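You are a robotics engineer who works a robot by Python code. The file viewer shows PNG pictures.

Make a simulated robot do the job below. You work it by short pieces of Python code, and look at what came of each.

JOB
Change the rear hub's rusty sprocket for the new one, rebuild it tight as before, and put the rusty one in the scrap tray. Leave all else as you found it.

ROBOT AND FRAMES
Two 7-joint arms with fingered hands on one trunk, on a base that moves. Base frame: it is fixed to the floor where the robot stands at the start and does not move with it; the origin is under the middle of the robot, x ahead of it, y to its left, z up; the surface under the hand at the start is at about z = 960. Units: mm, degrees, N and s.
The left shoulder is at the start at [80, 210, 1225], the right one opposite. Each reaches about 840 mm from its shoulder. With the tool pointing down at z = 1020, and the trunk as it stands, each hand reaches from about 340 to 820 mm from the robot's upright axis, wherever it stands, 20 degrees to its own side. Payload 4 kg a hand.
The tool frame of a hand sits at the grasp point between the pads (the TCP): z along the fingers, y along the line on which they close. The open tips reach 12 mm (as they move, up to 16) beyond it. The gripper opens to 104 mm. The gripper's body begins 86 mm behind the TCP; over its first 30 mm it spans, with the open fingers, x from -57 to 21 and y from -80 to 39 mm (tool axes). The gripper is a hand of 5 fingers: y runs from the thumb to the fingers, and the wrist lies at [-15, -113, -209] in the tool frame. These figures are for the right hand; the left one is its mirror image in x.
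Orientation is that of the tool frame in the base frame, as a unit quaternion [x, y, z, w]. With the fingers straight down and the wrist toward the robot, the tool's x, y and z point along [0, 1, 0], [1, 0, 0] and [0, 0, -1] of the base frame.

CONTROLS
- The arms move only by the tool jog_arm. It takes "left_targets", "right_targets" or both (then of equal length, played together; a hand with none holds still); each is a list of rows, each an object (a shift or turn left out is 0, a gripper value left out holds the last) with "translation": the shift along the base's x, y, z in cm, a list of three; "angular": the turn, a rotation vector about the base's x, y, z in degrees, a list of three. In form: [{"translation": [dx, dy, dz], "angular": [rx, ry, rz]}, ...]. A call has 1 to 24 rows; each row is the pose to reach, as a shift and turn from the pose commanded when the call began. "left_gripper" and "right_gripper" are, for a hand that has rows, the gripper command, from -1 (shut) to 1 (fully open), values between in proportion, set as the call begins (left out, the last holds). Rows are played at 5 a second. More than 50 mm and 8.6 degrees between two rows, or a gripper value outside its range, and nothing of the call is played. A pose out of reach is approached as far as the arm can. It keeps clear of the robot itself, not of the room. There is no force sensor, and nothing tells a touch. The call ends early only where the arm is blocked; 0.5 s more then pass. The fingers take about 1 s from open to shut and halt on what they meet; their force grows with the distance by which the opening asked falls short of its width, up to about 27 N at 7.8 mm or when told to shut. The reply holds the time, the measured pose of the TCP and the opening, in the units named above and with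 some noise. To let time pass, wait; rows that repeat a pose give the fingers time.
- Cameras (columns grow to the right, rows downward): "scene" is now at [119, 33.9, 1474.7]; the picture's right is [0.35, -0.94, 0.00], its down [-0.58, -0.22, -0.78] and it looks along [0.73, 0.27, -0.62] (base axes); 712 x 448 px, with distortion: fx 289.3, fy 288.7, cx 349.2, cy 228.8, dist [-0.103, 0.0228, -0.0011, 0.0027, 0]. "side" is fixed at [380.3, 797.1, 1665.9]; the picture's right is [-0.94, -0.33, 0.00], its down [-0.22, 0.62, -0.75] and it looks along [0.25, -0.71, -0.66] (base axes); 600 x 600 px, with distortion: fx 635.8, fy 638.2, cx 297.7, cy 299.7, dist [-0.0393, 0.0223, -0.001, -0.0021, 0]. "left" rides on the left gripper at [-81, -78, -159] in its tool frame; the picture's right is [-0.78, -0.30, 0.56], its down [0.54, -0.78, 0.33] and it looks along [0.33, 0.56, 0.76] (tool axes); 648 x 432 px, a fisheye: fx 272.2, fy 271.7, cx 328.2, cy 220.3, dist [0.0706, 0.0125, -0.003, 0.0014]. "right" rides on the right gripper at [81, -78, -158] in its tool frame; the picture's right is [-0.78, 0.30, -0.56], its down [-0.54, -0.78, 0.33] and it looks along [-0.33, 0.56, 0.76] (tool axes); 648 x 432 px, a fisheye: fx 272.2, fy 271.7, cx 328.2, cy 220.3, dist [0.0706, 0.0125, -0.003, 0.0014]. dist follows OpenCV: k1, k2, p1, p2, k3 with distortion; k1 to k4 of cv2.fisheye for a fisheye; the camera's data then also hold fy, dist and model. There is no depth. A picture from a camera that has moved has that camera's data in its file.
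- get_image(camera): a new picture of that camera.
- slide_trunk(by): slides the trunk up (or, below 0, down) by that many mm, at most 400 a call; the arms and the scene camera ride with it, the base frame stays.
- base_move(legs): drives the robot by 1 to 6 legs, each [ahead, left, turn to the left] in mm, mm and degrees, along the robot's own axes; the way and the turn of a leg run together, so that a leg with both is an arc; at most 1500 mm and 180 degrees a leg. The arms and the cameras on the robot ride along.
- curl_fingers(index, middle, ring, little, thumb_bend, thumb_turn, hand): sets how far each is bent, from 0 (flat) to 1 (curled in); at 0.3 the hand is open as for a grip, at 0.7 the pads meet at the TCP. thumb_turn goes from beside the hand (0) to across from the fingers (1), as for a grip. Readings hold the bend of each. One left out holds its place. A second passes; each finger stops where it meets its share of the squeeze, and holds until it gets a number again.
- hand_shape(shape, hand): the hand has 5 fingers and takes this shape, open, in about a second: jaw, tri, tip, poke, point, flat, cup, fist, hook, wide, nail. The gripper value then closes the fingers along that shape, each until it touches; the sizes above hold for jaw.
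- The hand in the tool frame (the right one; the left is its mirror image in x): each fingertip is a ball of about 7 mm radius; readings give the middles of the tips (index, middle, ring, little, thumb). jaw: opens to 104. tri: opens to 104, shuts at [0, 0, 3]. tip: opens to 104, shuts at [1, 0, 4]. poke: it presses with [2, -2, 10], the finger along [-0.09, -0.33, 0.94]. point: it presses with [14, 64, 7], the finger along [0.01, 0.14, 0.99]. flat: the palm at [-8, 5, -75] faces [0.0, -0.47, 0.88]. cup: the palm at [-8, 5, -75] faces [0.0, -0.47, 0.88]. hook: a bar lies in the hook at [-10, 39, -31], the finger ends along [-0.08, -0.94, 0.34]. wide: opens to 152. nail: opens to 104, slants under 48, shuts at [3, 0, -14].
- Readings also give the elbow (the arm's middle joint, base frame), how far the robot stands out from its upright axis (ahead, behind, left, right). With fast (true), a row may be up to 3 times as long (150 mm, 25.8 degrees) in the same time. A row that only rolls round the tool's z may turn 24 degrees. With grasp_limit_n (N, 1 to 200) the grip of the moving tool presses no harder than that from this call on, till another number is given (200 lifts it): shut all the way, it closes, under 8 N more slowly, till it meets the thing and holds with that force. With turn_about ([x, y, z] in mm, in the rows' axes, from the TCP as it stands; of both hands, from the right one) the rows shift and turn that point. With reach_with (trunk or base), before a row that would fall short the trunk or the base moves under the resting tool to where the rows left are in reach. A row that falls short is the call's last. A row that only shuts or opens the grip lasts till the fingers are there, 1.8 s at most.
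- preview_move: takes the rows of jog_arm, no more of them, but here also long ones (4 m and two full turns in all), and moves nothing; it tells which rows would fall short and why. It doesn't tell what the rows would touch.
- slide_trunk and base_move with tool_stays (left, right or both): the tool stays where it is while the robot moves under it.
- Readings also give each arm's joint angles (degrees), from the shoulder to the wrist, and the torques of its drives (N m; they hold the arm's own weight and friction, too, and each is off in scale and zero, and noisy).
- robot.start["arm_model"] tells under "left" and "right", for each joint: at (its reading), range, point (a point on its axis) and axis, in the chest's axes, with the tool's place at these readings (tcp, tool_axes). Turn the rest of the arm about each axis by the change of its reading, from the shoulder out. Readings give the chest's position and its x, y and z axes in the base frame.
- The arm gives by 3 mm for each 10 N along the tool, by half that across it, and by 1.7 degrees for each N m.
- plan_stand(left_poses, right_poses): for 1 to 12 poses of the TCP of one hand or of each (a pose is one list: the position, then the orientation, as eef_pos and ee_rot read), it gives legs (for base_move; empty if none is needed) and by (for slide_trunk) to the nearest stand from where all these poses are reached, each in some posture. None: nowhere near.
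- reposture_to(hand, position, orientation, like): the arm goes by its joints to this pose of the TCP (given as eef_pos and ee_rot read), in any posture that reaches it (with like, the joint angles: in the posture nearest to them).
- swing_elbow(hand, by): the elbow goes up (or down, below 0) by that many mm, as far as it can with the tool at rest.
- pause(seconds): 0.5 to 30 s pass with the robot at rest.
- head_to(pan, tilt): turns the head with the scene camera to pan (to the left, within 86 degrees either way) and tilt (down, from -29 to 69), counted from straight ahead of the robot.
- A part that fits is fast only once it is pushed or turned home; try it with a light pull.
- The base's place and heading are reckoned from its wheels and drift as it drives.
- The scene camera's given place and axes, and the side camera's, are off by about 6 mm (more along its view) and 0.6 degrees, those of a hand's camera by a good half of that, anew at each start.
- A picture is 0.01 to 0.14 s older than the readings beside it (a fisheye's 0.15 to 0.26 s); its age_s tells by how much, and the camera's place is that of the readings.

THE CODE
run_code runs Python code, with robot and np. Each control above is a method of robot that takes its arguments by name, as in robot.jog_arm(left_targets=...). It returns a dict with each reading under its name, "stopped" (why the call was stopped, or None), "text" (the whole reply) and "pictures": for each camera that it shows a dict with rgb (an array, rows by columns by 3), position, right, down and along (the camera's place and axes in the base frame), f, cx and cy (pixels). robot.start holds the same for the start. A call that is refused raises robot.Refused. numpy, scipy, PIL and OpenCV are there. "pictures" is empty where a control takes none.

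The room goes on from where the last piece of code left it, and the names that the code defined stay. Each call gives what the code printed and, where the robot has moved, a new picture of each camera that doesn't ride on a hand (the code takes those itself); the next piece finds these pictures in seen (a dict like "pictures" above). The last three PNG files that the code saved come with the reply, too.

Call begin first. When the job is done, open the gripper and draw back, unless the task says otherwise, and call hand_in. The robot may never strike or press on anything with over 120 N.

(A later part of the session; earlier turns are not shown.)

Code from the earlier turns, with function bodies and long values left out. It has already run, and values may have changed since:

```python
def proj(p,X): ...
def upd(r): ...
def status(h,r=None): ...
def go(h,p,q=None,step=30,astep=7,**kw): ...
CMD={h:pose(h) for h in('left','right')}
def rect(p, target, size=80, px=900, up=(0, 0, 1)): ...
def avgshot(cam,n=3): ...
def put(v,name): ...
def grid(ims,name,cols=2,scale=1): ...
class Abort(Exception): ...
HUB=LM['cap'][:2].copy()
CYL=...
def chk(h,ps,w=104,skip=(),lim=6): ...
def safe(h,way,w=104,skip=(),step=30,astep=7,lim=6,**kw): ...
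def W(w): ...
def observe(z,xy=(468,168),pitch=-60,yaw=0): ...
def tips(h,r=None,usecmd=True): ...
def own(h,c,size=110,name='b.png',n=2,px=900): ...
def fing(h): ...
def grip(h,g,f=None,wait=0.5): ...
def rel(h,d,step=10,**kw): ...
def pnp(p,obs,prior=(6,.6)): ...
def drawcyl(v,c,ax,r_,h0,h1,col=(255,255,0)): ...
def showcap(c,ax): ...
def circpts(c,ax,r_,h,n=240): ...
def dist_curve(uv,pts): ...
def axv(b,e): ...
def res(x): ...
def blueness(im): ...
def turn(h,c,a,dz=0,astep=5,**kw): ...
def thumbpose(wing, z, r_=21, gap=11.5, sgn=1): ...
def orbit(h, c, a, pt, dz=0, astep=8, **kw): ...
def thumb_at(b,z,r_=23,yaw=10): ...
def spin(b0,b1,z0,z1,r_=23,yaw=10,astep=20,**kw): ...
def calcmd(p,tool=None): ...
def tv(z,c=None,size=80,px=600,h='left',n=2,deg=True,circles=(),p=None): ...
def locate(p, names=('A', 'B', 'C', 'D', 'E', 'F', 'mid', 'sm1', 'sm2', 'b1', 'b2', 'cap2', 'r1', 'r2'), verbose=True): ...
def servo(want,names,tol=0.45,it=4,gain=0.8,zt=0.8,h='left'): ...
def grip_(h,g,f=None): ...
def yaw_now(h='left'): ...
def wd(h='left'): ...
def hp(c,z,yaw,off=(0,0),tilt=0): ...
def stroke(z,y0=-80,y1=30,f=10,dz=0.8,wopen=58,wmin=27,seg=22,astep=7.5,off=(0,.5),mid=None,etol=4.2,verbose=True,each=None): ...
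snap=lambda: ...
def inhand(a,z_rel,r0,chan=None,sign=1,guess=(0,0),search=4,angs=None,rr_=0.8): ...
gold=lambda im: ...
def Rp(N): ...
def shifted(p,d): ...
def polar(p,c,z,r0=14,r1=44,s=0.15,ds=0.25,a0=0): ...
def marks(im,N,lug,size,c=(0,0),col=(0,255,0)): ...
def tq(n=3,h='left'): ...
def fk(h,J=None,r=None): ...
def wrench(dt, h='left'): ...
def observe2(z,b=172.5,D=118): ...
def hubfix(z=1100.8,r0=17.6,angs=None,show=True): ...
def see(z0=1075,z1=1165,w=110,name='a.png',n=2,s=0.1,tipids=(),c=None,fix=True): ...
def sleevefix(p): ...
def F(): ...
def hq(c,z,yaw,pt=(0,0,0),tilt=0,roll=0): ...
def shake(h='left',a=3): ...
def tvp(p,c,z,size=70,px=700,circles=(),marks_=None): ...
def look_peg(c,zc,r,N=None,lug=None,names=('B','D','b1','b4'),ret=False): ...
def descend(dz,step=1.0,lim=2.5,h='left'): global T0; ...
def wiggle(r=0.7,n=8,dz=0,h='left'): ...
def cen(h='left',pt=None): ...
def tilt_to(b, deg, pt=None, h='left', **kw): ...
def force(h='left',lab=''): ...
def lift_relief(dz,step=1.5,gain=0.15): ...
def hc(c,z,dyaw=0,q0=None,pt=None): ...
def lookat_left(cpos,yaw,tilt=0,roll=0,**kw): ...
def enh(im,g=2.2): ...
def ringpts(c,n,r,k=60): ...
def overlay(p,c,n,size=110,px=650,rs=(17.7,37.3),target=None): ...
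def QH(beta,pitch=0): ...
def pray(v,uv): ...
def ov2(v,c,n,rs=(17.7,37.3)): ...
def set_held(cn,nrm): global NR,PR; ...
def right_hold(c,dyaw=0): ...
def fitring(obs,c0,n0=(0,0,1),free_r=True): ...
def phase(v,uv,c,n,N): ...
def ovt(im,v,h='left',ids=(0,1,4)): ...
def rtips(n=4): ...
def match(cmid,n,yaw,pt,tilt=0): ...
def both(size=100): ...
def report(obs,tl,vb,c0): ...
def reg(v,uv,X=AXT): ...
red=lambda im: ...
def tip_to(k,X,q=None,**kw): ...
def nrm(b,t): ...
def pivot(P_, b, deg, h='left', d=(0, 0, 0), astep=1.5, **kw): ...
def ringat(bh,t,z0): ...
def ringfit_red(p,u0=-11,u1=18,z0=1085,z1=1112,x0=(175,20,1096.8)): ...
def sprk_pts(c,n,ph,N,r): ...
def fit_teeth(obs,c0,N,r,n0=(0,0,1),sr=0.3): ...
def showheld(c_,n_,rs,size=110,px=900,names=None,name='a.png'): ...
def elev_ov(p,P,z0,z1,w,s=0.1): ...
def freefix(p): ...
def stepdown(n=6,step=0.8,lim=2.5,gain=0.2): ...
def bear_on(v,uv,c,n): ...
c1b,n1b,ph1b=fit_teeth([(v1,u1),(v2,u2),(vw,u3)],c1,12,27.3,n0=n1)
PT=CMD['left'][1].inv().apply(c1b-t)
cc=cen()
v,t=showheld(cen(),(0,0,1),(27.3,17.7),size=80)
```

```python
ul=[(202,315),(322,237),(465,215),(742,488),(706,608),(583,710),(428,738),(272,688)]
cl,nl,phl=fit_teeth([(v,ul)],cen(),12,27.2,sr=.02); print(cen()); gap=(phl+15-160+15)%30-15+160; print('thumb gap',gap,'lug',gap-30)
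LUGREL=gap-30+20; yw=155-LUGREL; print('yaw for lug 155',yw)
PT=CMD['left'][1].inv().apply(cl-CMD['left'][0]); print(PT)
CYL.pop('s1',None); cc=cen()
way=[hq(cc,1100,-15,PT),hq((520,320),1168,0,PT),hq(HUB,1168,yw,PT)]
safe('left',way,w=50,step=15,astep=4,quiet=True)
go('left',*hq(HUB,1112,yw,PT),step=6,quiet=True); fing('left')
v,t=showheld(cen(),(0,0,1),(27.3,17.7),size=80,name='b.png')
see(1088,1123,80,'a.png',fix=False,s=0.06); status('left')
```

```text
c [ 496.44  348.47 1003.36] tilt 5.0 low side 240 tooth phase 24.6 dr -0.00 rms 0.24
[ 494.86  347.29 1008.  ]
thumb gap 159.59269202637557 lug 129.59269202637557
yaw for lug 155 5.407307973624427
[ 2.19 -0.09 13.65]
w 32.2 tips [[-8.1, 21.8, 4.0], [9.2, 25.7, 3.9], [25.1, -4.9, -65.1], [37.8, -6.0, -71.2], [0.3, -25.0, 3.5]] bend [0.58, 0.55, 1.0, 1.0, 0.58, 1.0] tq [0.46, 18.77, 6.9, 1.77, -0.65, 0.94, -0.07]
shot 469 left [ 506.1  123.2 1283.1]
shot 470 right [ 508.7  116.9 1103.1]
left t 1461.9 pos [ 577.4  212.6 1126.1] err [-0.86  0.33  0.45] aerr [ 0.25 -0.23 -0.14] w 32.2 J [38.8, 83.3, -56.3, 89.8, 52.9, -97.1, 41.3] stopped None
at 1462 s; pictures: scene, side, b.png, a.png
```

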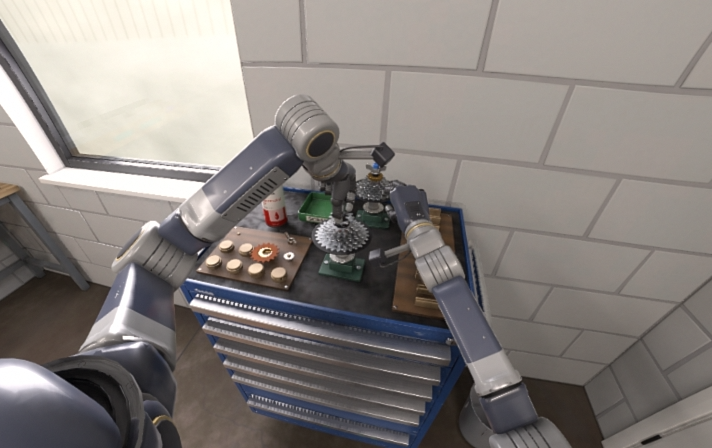

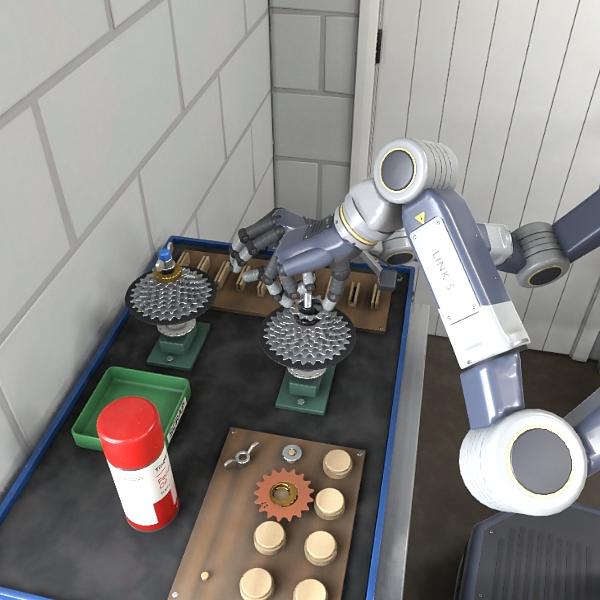

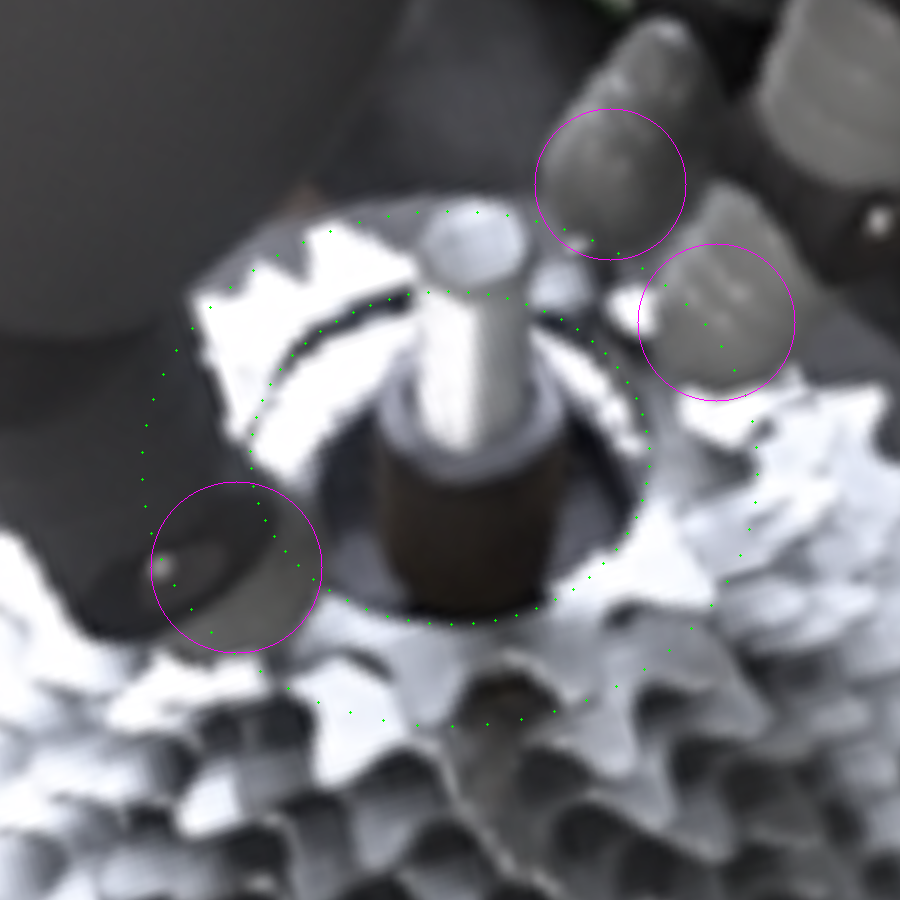

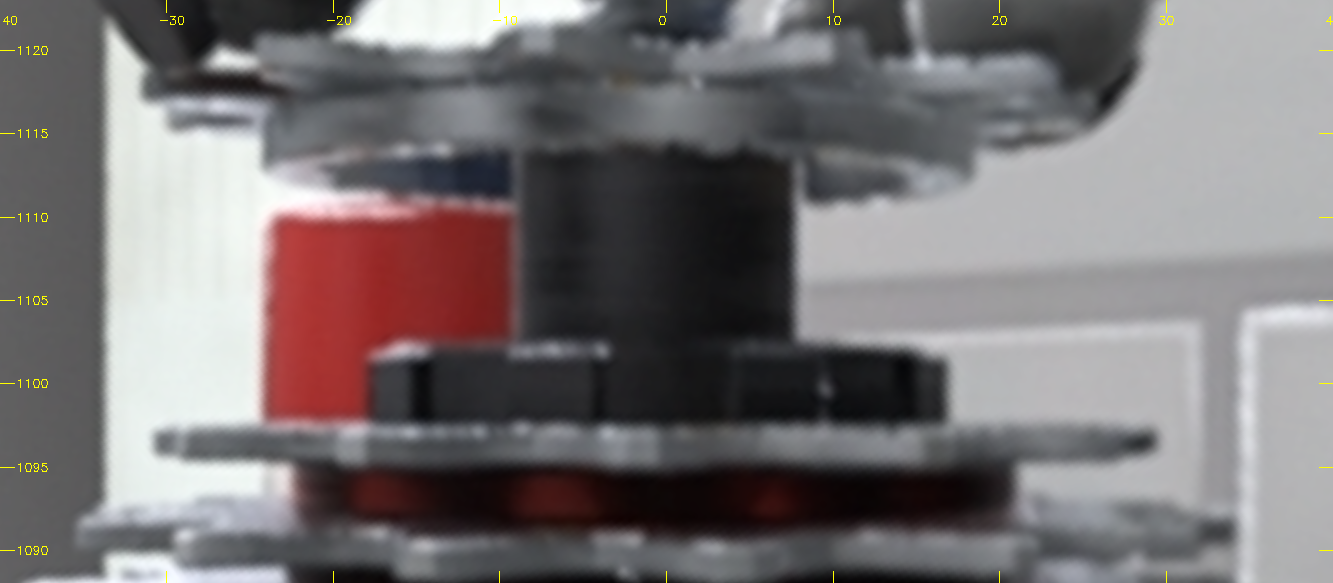

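```python
c_=cen(); PT=np.array([0.35,-1.85,9.75]); print(cen())
rel('left',[3.8,1.8,-4],step=2,quiet=True); rel('left',[0,0,-4],step=2,quiet=True); print(cen())
v,t=showheld(cen(),(0,0,1),(27.3,17.7),size=80,name='b.png')
see(1090,1120,80,'a.png',fix=False,s=0.06); status('left')
for X in (np.r_[HUB,1140.7],np.r_[HUB,1118.2]): print(proj(v,[X]))
```

```text
[ 576.39  212.45 1115.9 ]
[ 580.19  214.25 1107.9 ]
shot 471 left [ 510.6  125.4 1274.4]
shot 472 right [ 508.7  116.9 1103.1]
left t 1464.0 pos [ 581.2  215.  1116.4] err [-0.86  0.93 -1.25] aerr [ 0.09 -0.24  0.02] w 32.2 J [39.0, 82.1, -57.0, 89.3, 52.0, -95.9, 40.7] stopped None
[[424.5  225.64]]
[[426.98 394.  ]]
at 1464 s; pictures: scene, side, b.png, a.png
```

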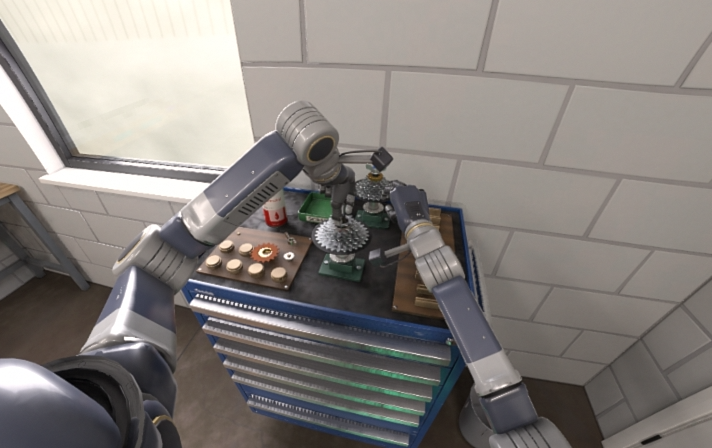

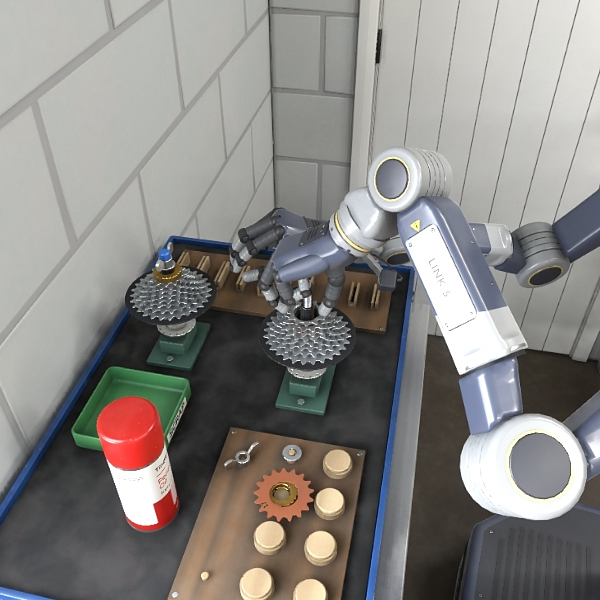

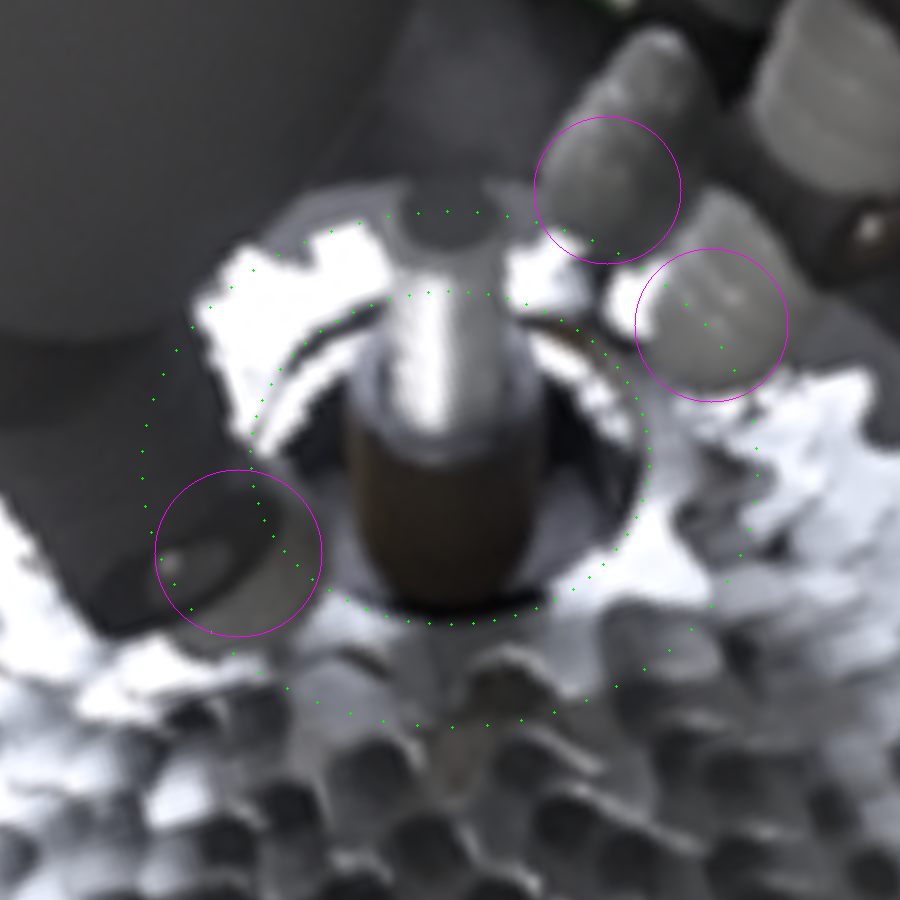

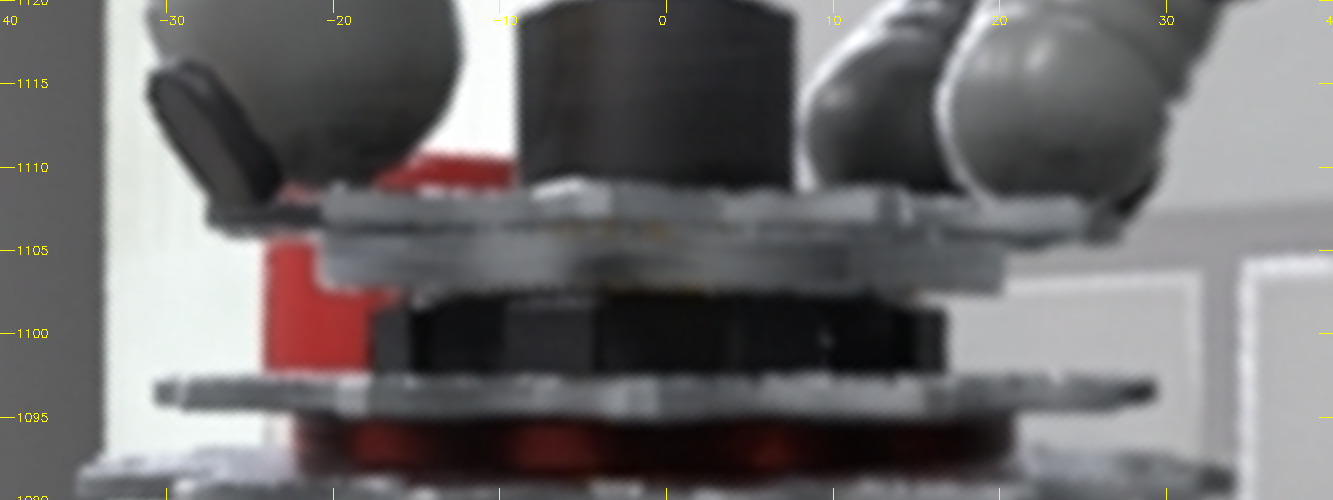

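```python
T0=tq(3); rel('left',0.8*axv(225,0),quiet=True); turn('left',cen(),0.7,quiet=True); force()
print(stepdown(6,0.6,1.8))
see(1090,1120,80,'a.png',fix=False,s=0.06)
v,t=showheld(cen(),np.array([0,0,1.]),(17.7,),size=80,name='b.png')
```

```text
c [ 579.62  213.68 1107.9 ] F [ 0.31  0.   -0.18] w 32.2
0 c [ 579.62  213.68 1107.3 ] F [ 1.29 -0.27  0.25] w 30.6
1 c [ 579.36  213.68 1106.7 ] F [ 1.7  -0.53 -0.24] w 30.6
2 c [ 579.02  213.68 1106.1 ] F [ 2.01  1.18 -1.72] w 30.6
3 c [ 578.62  213.45 1105.5 ] F [ 2.02  0.94 -1.82] w 30.7
True
shot 473 right [ 508.5  116.6 1103.2]
shot 474 left [ 510.   124.8 1274.3]
at 1472 s; pictures: scene, side, a.png, b.png
```

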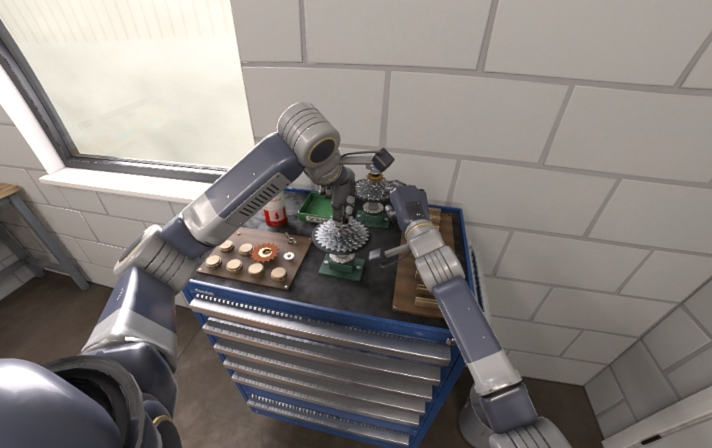

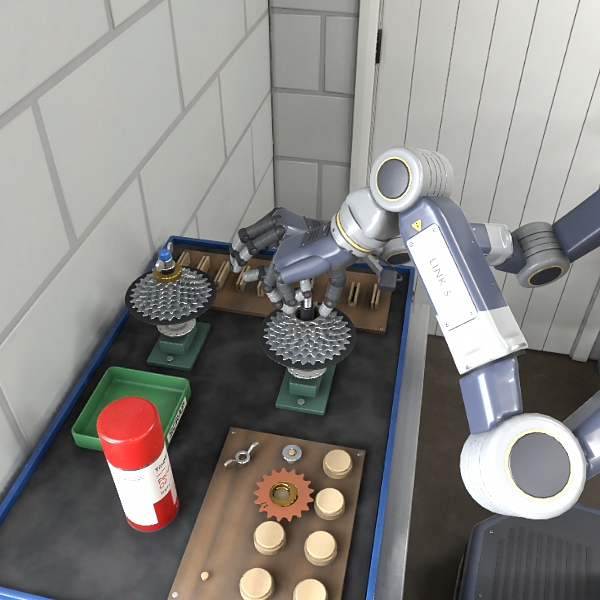

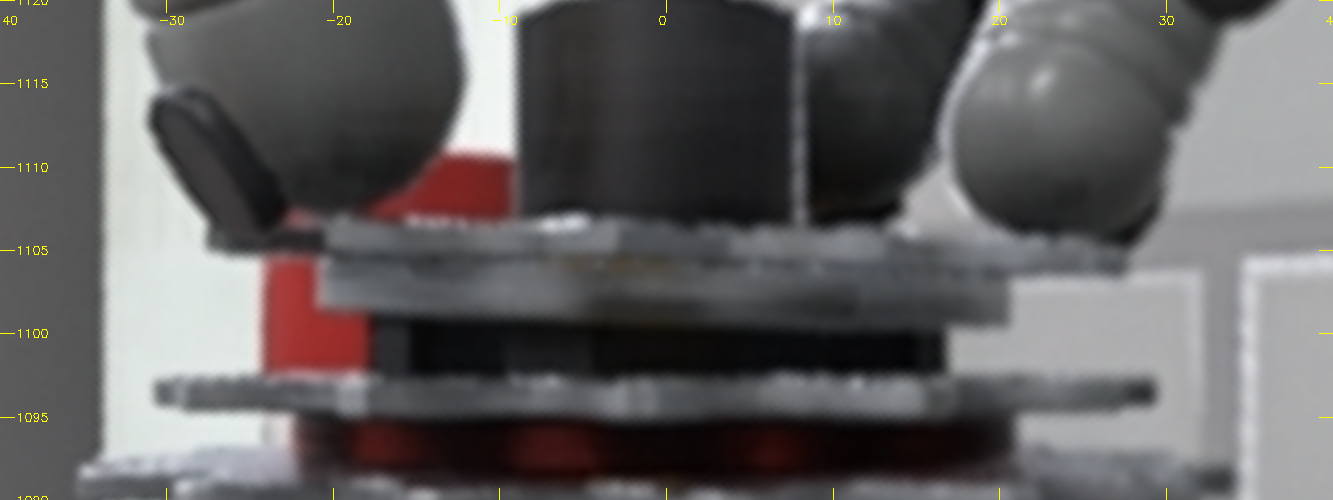

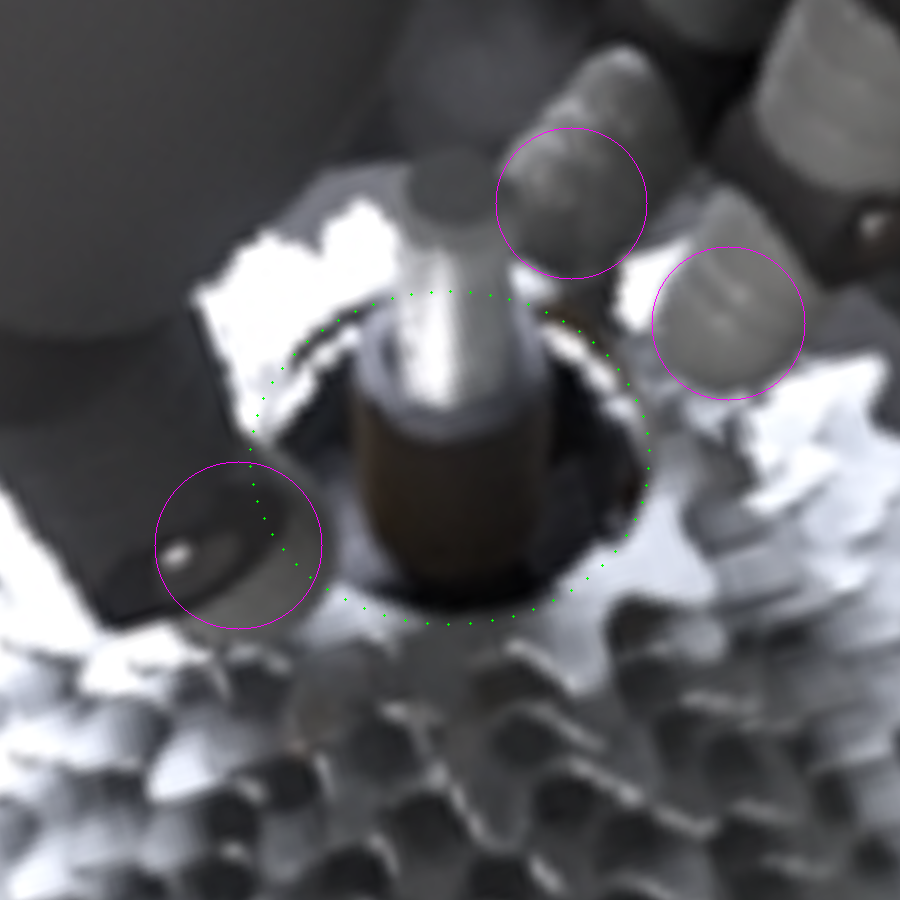

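```python
grip('left',-1,4); ims=[see(1088,1118,80,None,fix=False,n=1)]
grip('left',W(40),4); ims.append(see(1088,1118,80,None,fix=False,n=1))
grip('left',W(50),4); ims.append(see(1088,1118,80,None,fix=False,n=1))
grip('left',W(62),6); ims.append(see(1088,1118,80,None,fix=False,n=1))
grid(ims,'a.png',2)
v,t=showheld(cen(),np.array([0,0,1.]),(),size=80,name='b.png')
```

```text
w 31.9 tips [[-9.0, 23.1, 4.7], [8.9, 23.2, 2.6], [26.4, -5.0, -63.8], [36.3, -5.5, -68.9], [1.6, -24.3, 2.9]] bend [0.57, 0.59, 1.0, 1.0, 0.58, 1.0] tq [0.28, 18.43, 5.91, 2.17, -0.76, 0.85, 0.01]
shot 475 right [ 508.5  116.8 1103.2]
w 39.6 tips [[-9.5, 27.1, 3.4], [9.2, 26.9, 3.9], [25.6, -7.4, -55.9], [37.2, -7.6, -61.8], [0.5, -28.1, 3.1]] bend [0.54, 0.55, 0.95, 0.96, 0.54, 1.0] tq [-0.05, 19.44, 6.51, 2.36, -0.63, 0.81, 0.02]
shot 476 right [ 508.7  116.8 1103.1]
w 48.5 tips [[-9.4, 32.3, 3.6], [8.8, 32.4, 3.8], [25.6, -7.4, -55.9], [37.2, -7.6, -61.8], [0.2, -33.0, 3.0]] bend [0.51, 0.51, 0.95, 0.96, 0.53, 1.0] tq [-0.04, 19.06, 6.53, 2.46, -0.64, 0.83, 0.02]
shot 477 right [ 508.7  116.9 1103.1]
w 60.0 tips [[-9.1, 36.3, 4.8], [9.2, 38.3, 4.2], [25.6, -7.4, -55.9], [37.2, -7.6, -61.8], [0.2, -39.3, 3.2]] bend [0.46, 0.46, 0.95, 0.96, 0.48, 1.0] tq [0.09, 19.5, 6.63, 2.3, -0.63, 0.81, 0.01]
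shot 478 right [ 508.7  116.9 1103.1]
shot 479 left [ 510.6  124.1 1273.7]
at 1478 s; pictures: scene, side, a.png, b.png
```

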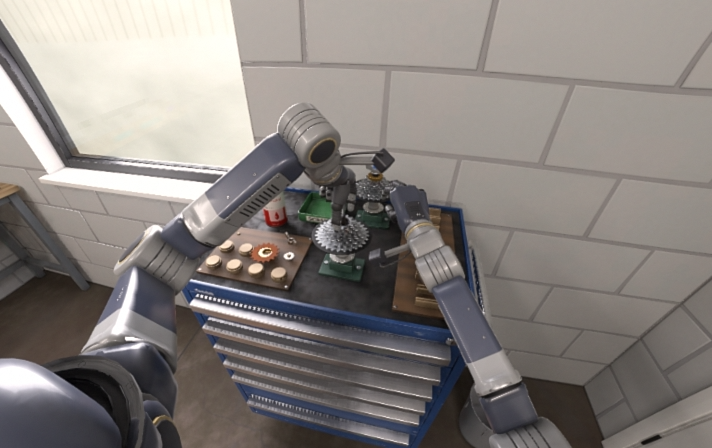

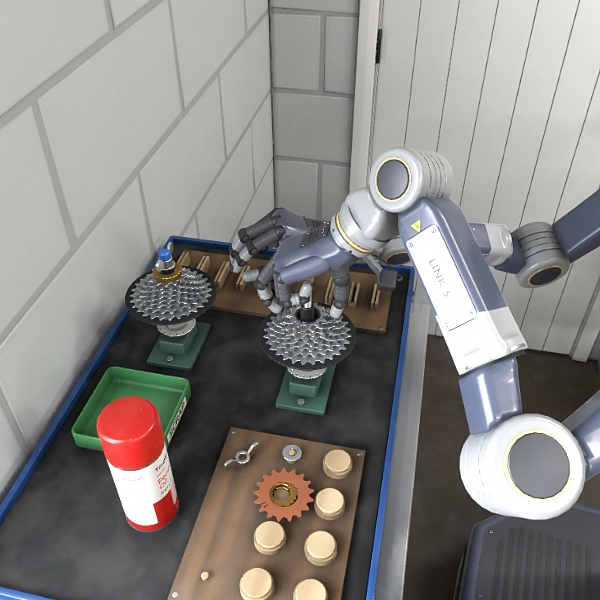

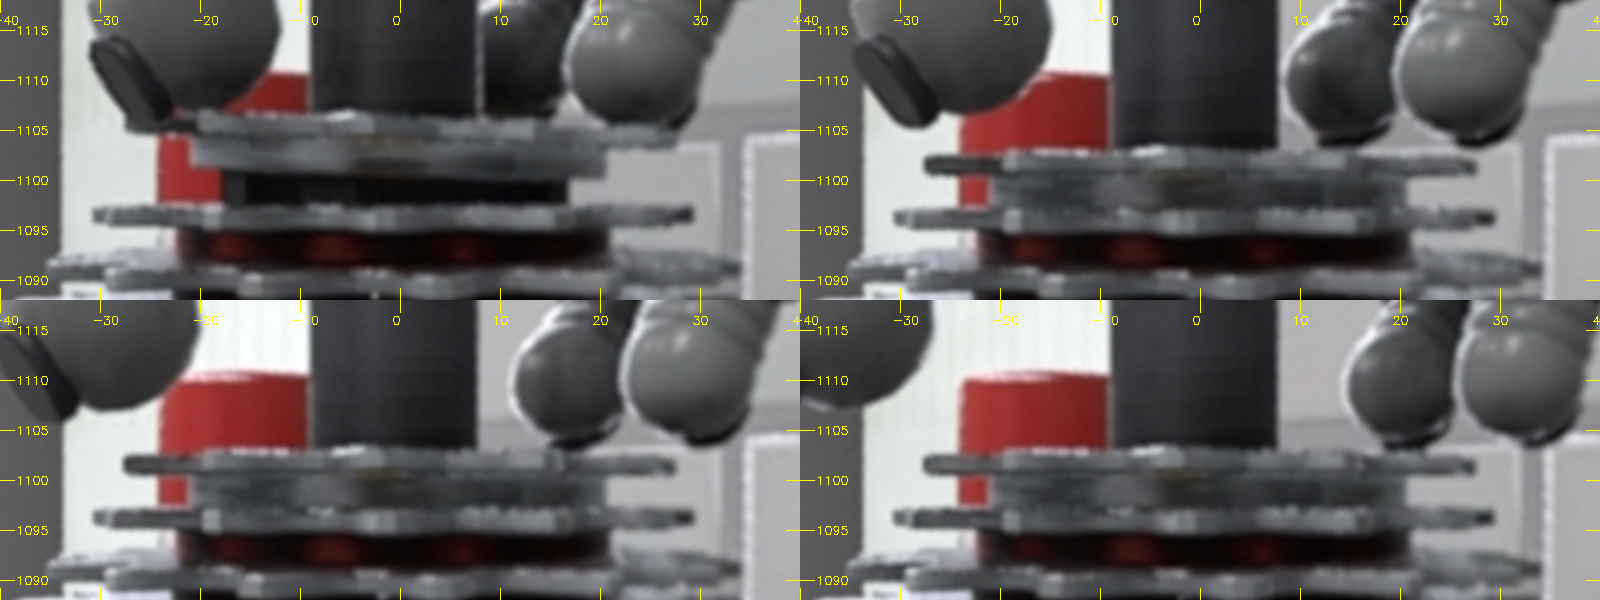

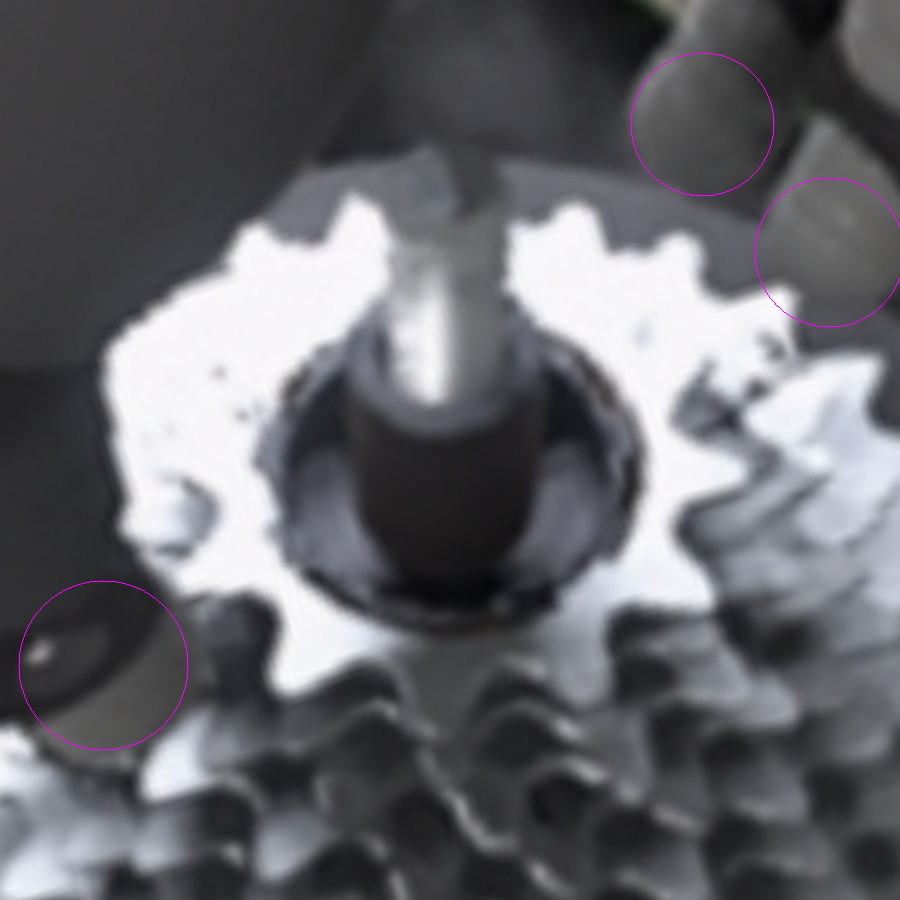

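```python
rel('left',[0,0,15],step=5,quiet=True); go('left',*hp(HUB,1170,5),step=10,astep=3,quiet=True)
see(1070,1125,100,'c.png',fix=True)
PR=np.array([540.7,406.])
safe('left',[hp(HUB,1180,5),hp((520,380),1180,-20),hp(PR,1100,-37.5),hp(PR,1022,-37.5)],w=66,quiet=True)
grip_('left',W(82),6)
NM=('A','B','C','D','E','b2','sm2','b1','b4')
upd(robot.pause(seconds=0.5)); a1=avgshot('left',3); q1,t1=locate(a1,NM)
safe('left',[hp(PR,1022,0),hp(PR,1022,25)],w=82,quiet=True)
upd(robot.pause(seconds=0.5)); a2=avgshot('left',3); q2,t2=locate(a2,NM)
c=np.r_[PR,984]; v1=rect(q1,c,100,750); v2=rect(q2,c,100,750); put(np.hstack([v1['rgb'],v2['rgb']]),'a.png')
```

```text
shot 480 right [ 508.7  117.  1102.9]
shot 481 left [ 427.6  390.1 1176.9]
tcp [ 538.87  406.23 1017.61] minus cmd [-1.83  0.23 -4.39] rot [-0.23  0.09  0.32] {'A': np.float64(0.0), 'B': np.float64(0.2), 'C': np.float64(0.1), 'E': np.float64(5.9), 'b2': np.float64(0.3), 'sm2': np.float64(0.4), 'b1': np.float64(0.4)}
shot 482 left [ 503.9  298.6 1180.5]
tcp [ 539.5   407.41 1020.5 ] minus cmd [-1.2   1.41 -1.5 ] rot [0.06 0.16 0.1 ] {'A': np.float64(0.8), 'B': np.float64(0.4), 'C': np.float64(1.5), 'D': np.float64(0.3), 'E': np.float64(0.4), 'b2': np.float64(0.2), 'sm2': np.float64(0.1), 'b1': np.float64(0.2), 'b4': np.float64(0.3)}
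at 1489 s; pictures: scene, side, c.png, a.png
```

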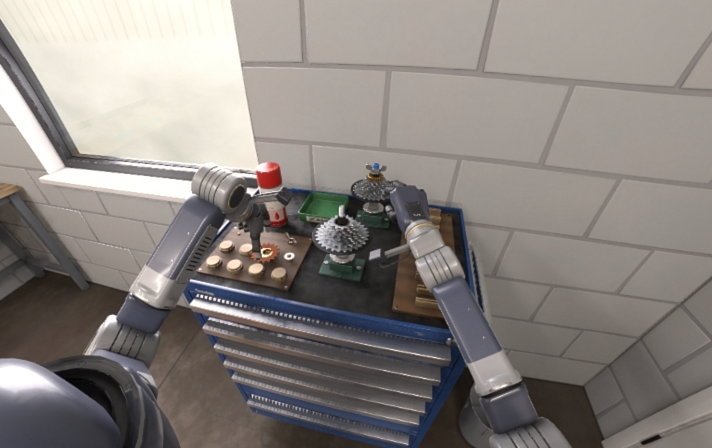

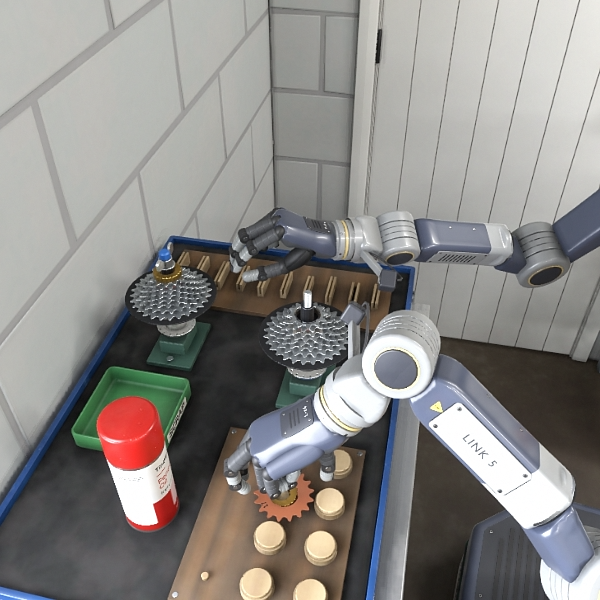

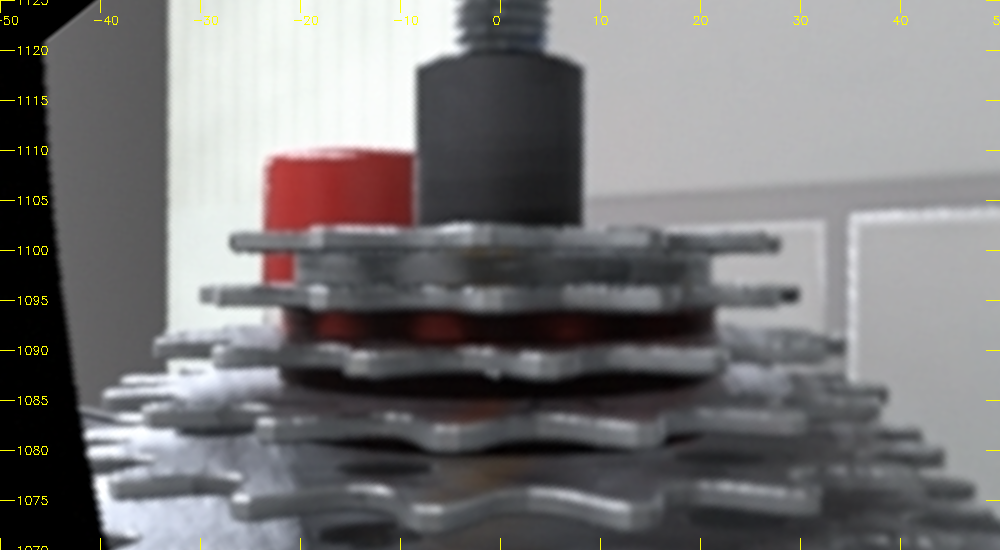

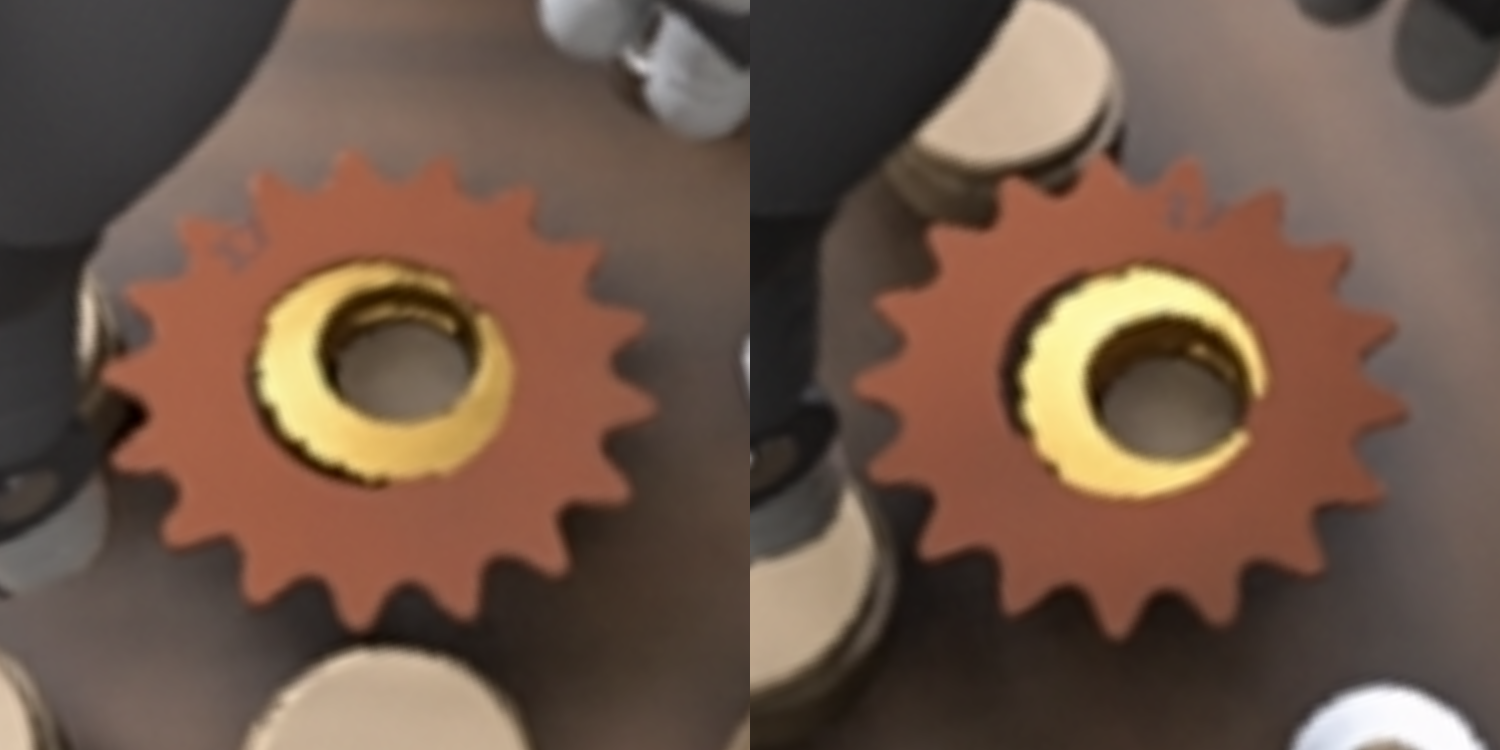

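```python
u1=[(184,217),(262,168),(352,148),(446,155),(533,188),(602,245),(647,320),(660,407),(632,497),(566,574),(470,622),(359,632),(250,602),(165,542),(113,463),(102,373),(127,288)]
u2=np.array([(931,228),(1006,178),(1097,153),(1192,157),(1280,190),(1351,247),(1398,326),(1410,414),(1386,500),(1322,573),(1228,627),(1118,641),(1007,615),(918,557),(866,474),(852,385),(876,298)])-[750,0]
cR,nR,phR=fit_teeth([(v1,u1),(v2,u2)],np.r_[PR,984],17,37.3)
fit_teeth([(v1,u1)],np.r_[PR,984],17,37.3,sr=.02); fit_teeth([(v2,u2)],np.r_[PR,984],17,37.3,sr=.02)
gaps=(phR+180/17+360/17*np.arange(17))%360; print('gaps',np.round(gaps,1))
for g in gaps:
    if 110<g<240:
        pw,qw=match(cR,(0,0,1),g-180,np.array([1,-2,7.8])); print(round(g-180,1),{k:round(float(x),1) for k,x in chk('left',[(pw,qw)],80,skip=('rusty','ring','pegmid'),lim=-99).items() if x<15})
```

```text
c [541.48 405.3  984.4 ] tilt 0.1 low side 60 tooth phase 15.8 dr -0.13 rms 0.19
c [541.89 405.36 983.73] tilt 0.4 low side 221 tooth phase 15.9 dr -0.00 rms 0.18
c [541.64 405.75 983.52] tilt 0.5 low side 12 tooth phase 15.9 dr -0.00 rms 0.17
gaps [ 26.4  47.6  68.8  89.9 111.1 132.3 153.5 174.6 195.8 217.  238.2 259.3 280.5 301.7 322.9 344.1   5.2]
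-68.9 {'pegE': -2.3, 'pegstep': -1.3, 'nut': 11.1, 'washer': -1.8}
-47.7 {'pegC': 9.4, 'pegE': 10.6, 'pegstep': 7.6, 'nut': -3.3, 'washer': 3.4}
-26.5 {'pegB': 7.6, 'pegC': 10.3, 'nut': -5.6}
-5.4 {'pegB': -2.3, 'nut': -4.8}
15.8 {'pegB': -2.3, 'nut': 8.8}
37.0 {'pegB': 1.9}
58.2 {'pegA': 12.7, 'pegE': -0.2}
at 1489 s; pictures: none, as the robot has not moved
```

```python
NM=('A','B','C','b2','sm2','b1','D')
cR=np.array([541.6,405.4,984.1]); PT0=np.array([1,-2,7.8]); pw,qw=match(cR,(0,0,1),-47.7,PT0)
grip_('left',W(79),6)
safe('left',[hp(PR,1022,-10),(pw+[1.5,0,20],qw)],w=79,skip=('rusty','ring'),quiet=True)
a,q_,t=servo(pw+[0,0,14],NM,it=3); print('cmd-true',CMD['left'][0]-t)
rel('left',[0,0,-7],step=3,quiet=True); T0=tq(2); hit=descend(6,2,2.5)
a,q_,t=servo(pw,NM,it=3)
v,t=showheld(cR,np.array([0,0,1.]),(37.3,30.6),size=120,names=NM); force()
```

```text
shot 483 left [ 430.6  405.8 1169.9]
tcp [ 543.76  402.37 1011.51] minus cmd [ 0.06 -0.88 -0.39] rot [-0.11 -0.04  0.11] {'A': np.float64(0.2), 'B': np.float64(0.3), 'C': np.float64(0.1), 'b2': np.float64(5.0), 'sm2': np.float64(0.4), 'b1': np.float64(0.3)}
  servo err [-1.56  0.88 -5.61]
shot 484 left [ 428.1  406.8 1164.8]
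  servo err [ 0.5  -0.96 -0.42]
shot 485 left [ 429.2  406.8 1164.6]
  servo err [ 0.24 -0.16 -0.27]
cmd-true [ 0.9  -0.22  0.91]
z 998.1 F [ 0.21 -0.14 -0.28] w 79.1
z 996.1 F [-0.16  0.07  0.19] w 79.1
z 994.1 F [ 0.02 -0.04  0.16] w 79.1
shot 486 left [ 430.   405.8 1152.2]
tcp [542.81 402.49 994.06] minus cmd [-0.05 -0.7  -0.02] rot [-0.09  0.01  0.13] {'A': np.float64(0.1), 'B': np.float64(0.4), 'C': np.float64(0.2), 'b2': np.float64(4.6), 'sm2': np.float64(0.2), 'b1': np.float64(0.4)}
  servo err [-0.6   0.76 -2.16]
shot 487 left [ 428.9  406.6 1150.9]
  servo err [ 0.07  0.3  -0.18]
shot 488 left [ 428.9  406.6 1150.9]
 c [541.39 405.4  982.6 ] F [-0.02  0.1  -0.35] w 79.1
at 1503 s; pictures: scene, side, a.png
```

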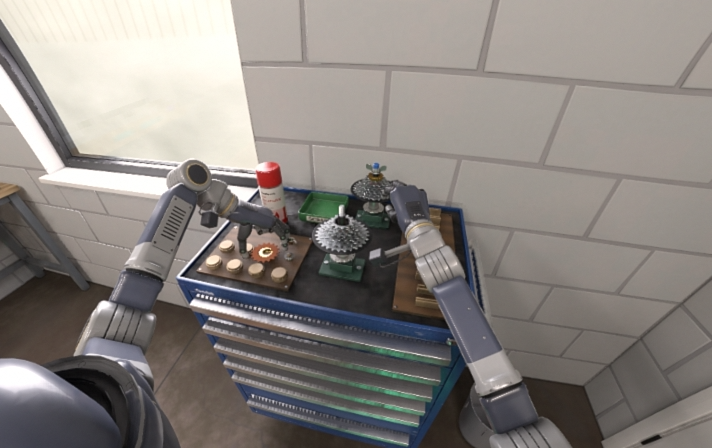

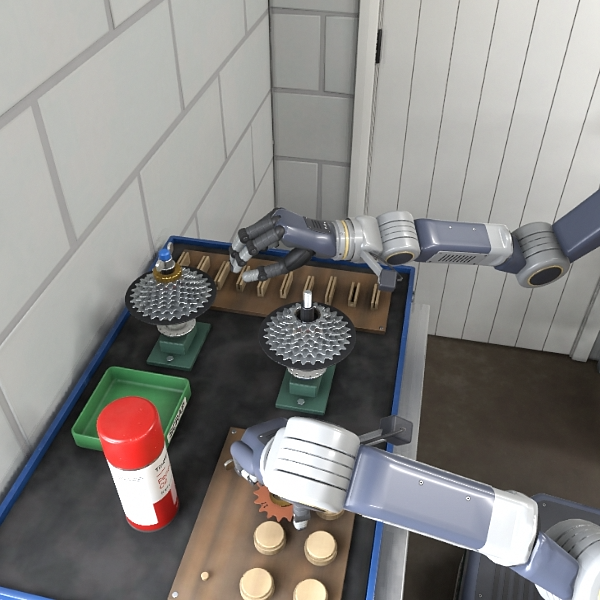

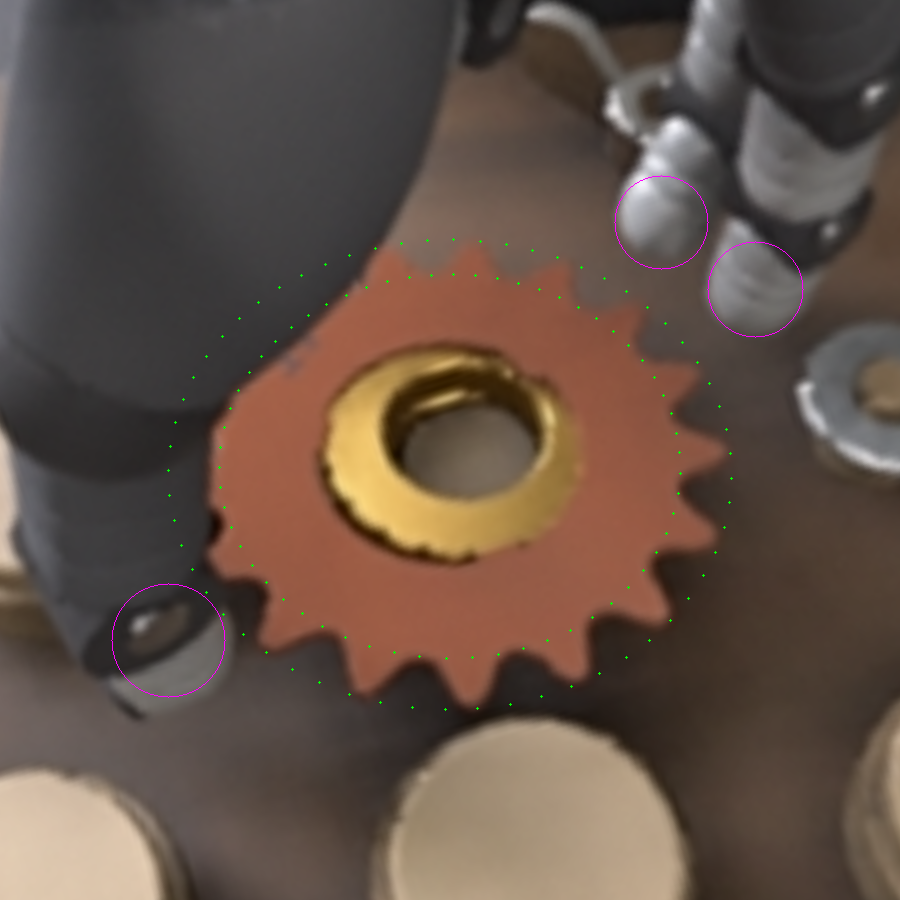

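```python
T0=tq(3)
grip('left',W(70),11); grip('left',-1,11); upd(robot.pause(seconds=1)); fing('left'); force()
PT=np.array([1,-2,9.]); W0=wd()
if not 48<W0<66: raise Abort('odd width')
lift_relief(6,1.5); rel('left',[0,0,10],step=3,quiet=True); fing('left')
v,t=showheld(cen(),np.array([0,0,1.]),(37.3,17.7),size=110)
```

```text
w 70.0 tips [[-9.5, 42.5, 4.1], [8.8, 42.4, 4.2], [25.6, -7.4, -55.9], [37.2, -7.6, -61.8], [0.3, -42.7, 2.4]] bend [0.43, 0.43, 0.95, 0.96, 0.44, 0.99] tq [0.08, 20.87, 5.48, 5.92, 0.9, 0.67, 0.0]
w 53.3 tips [[-7.6, 33.3, 3.8], [9.2, 35.8, 4.2], [23.7, -6.9, -60.8], [35.7, -7.3, -65.1], [-0.6, -34.2, 2.9]] bend [0.51, 0.48, 0.99, 1.0, 0.5, 1.0] tq [-0.36, 19.3, 4.26, 5.23, 0.73, 0.56, 0.0]
w 52.1 tips [[-7.9, 33.2, 4.1], [8.1, 35.7, 4.0], [25.7, -4.5, -64.4], [36.8, -5.7, -70.0], [-0.6, -34.2, 2.9]] bend [0.5, 0.48, 1.0, 1.0, 0.51, 1.0] tq [0.0, 18.72, 4.2, 5.21, 0.58, 0.47, -0.06]
 c [541.39 405.4  982.6 ] F [ 0.22 -0.63 -4.44] w 52.1
F [ 0.22 -0.63 -4.44] M [ 0.03 -0.01  0.01]
p [542.38 403.79 993.85] F [ 0.33  0.78 -3.49] w 51.8
p [542.38 403.79 995.35] F [ 0.36 -0.12  0.53] w 51.9
p [542.38 403.79 996.85] F [-0.24 -0.15  0.9 ] w 51.9
p [542.38 403.79 998.35] F [-0.17  0.15  0.56] w 51.9
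w 51.9 tips [[-7.9, 33.2, 4.1], [8.1, 35.7, 4.0], [25.7, -4.5, -64.4], [37.2, -5.4, -70.4], [-0.6, -34.2, 2.9]] bend [0.5, 0.48, 1.0, 1.0, 0.51, 1.0] tq [-0.05, 21.94, 5.91, 5.47, 0.98, 0.57, -0.05]
shot 489 left [ 429.2  407.3 1167.4]
at 1514 s; pictures: scene, side, a.png
```

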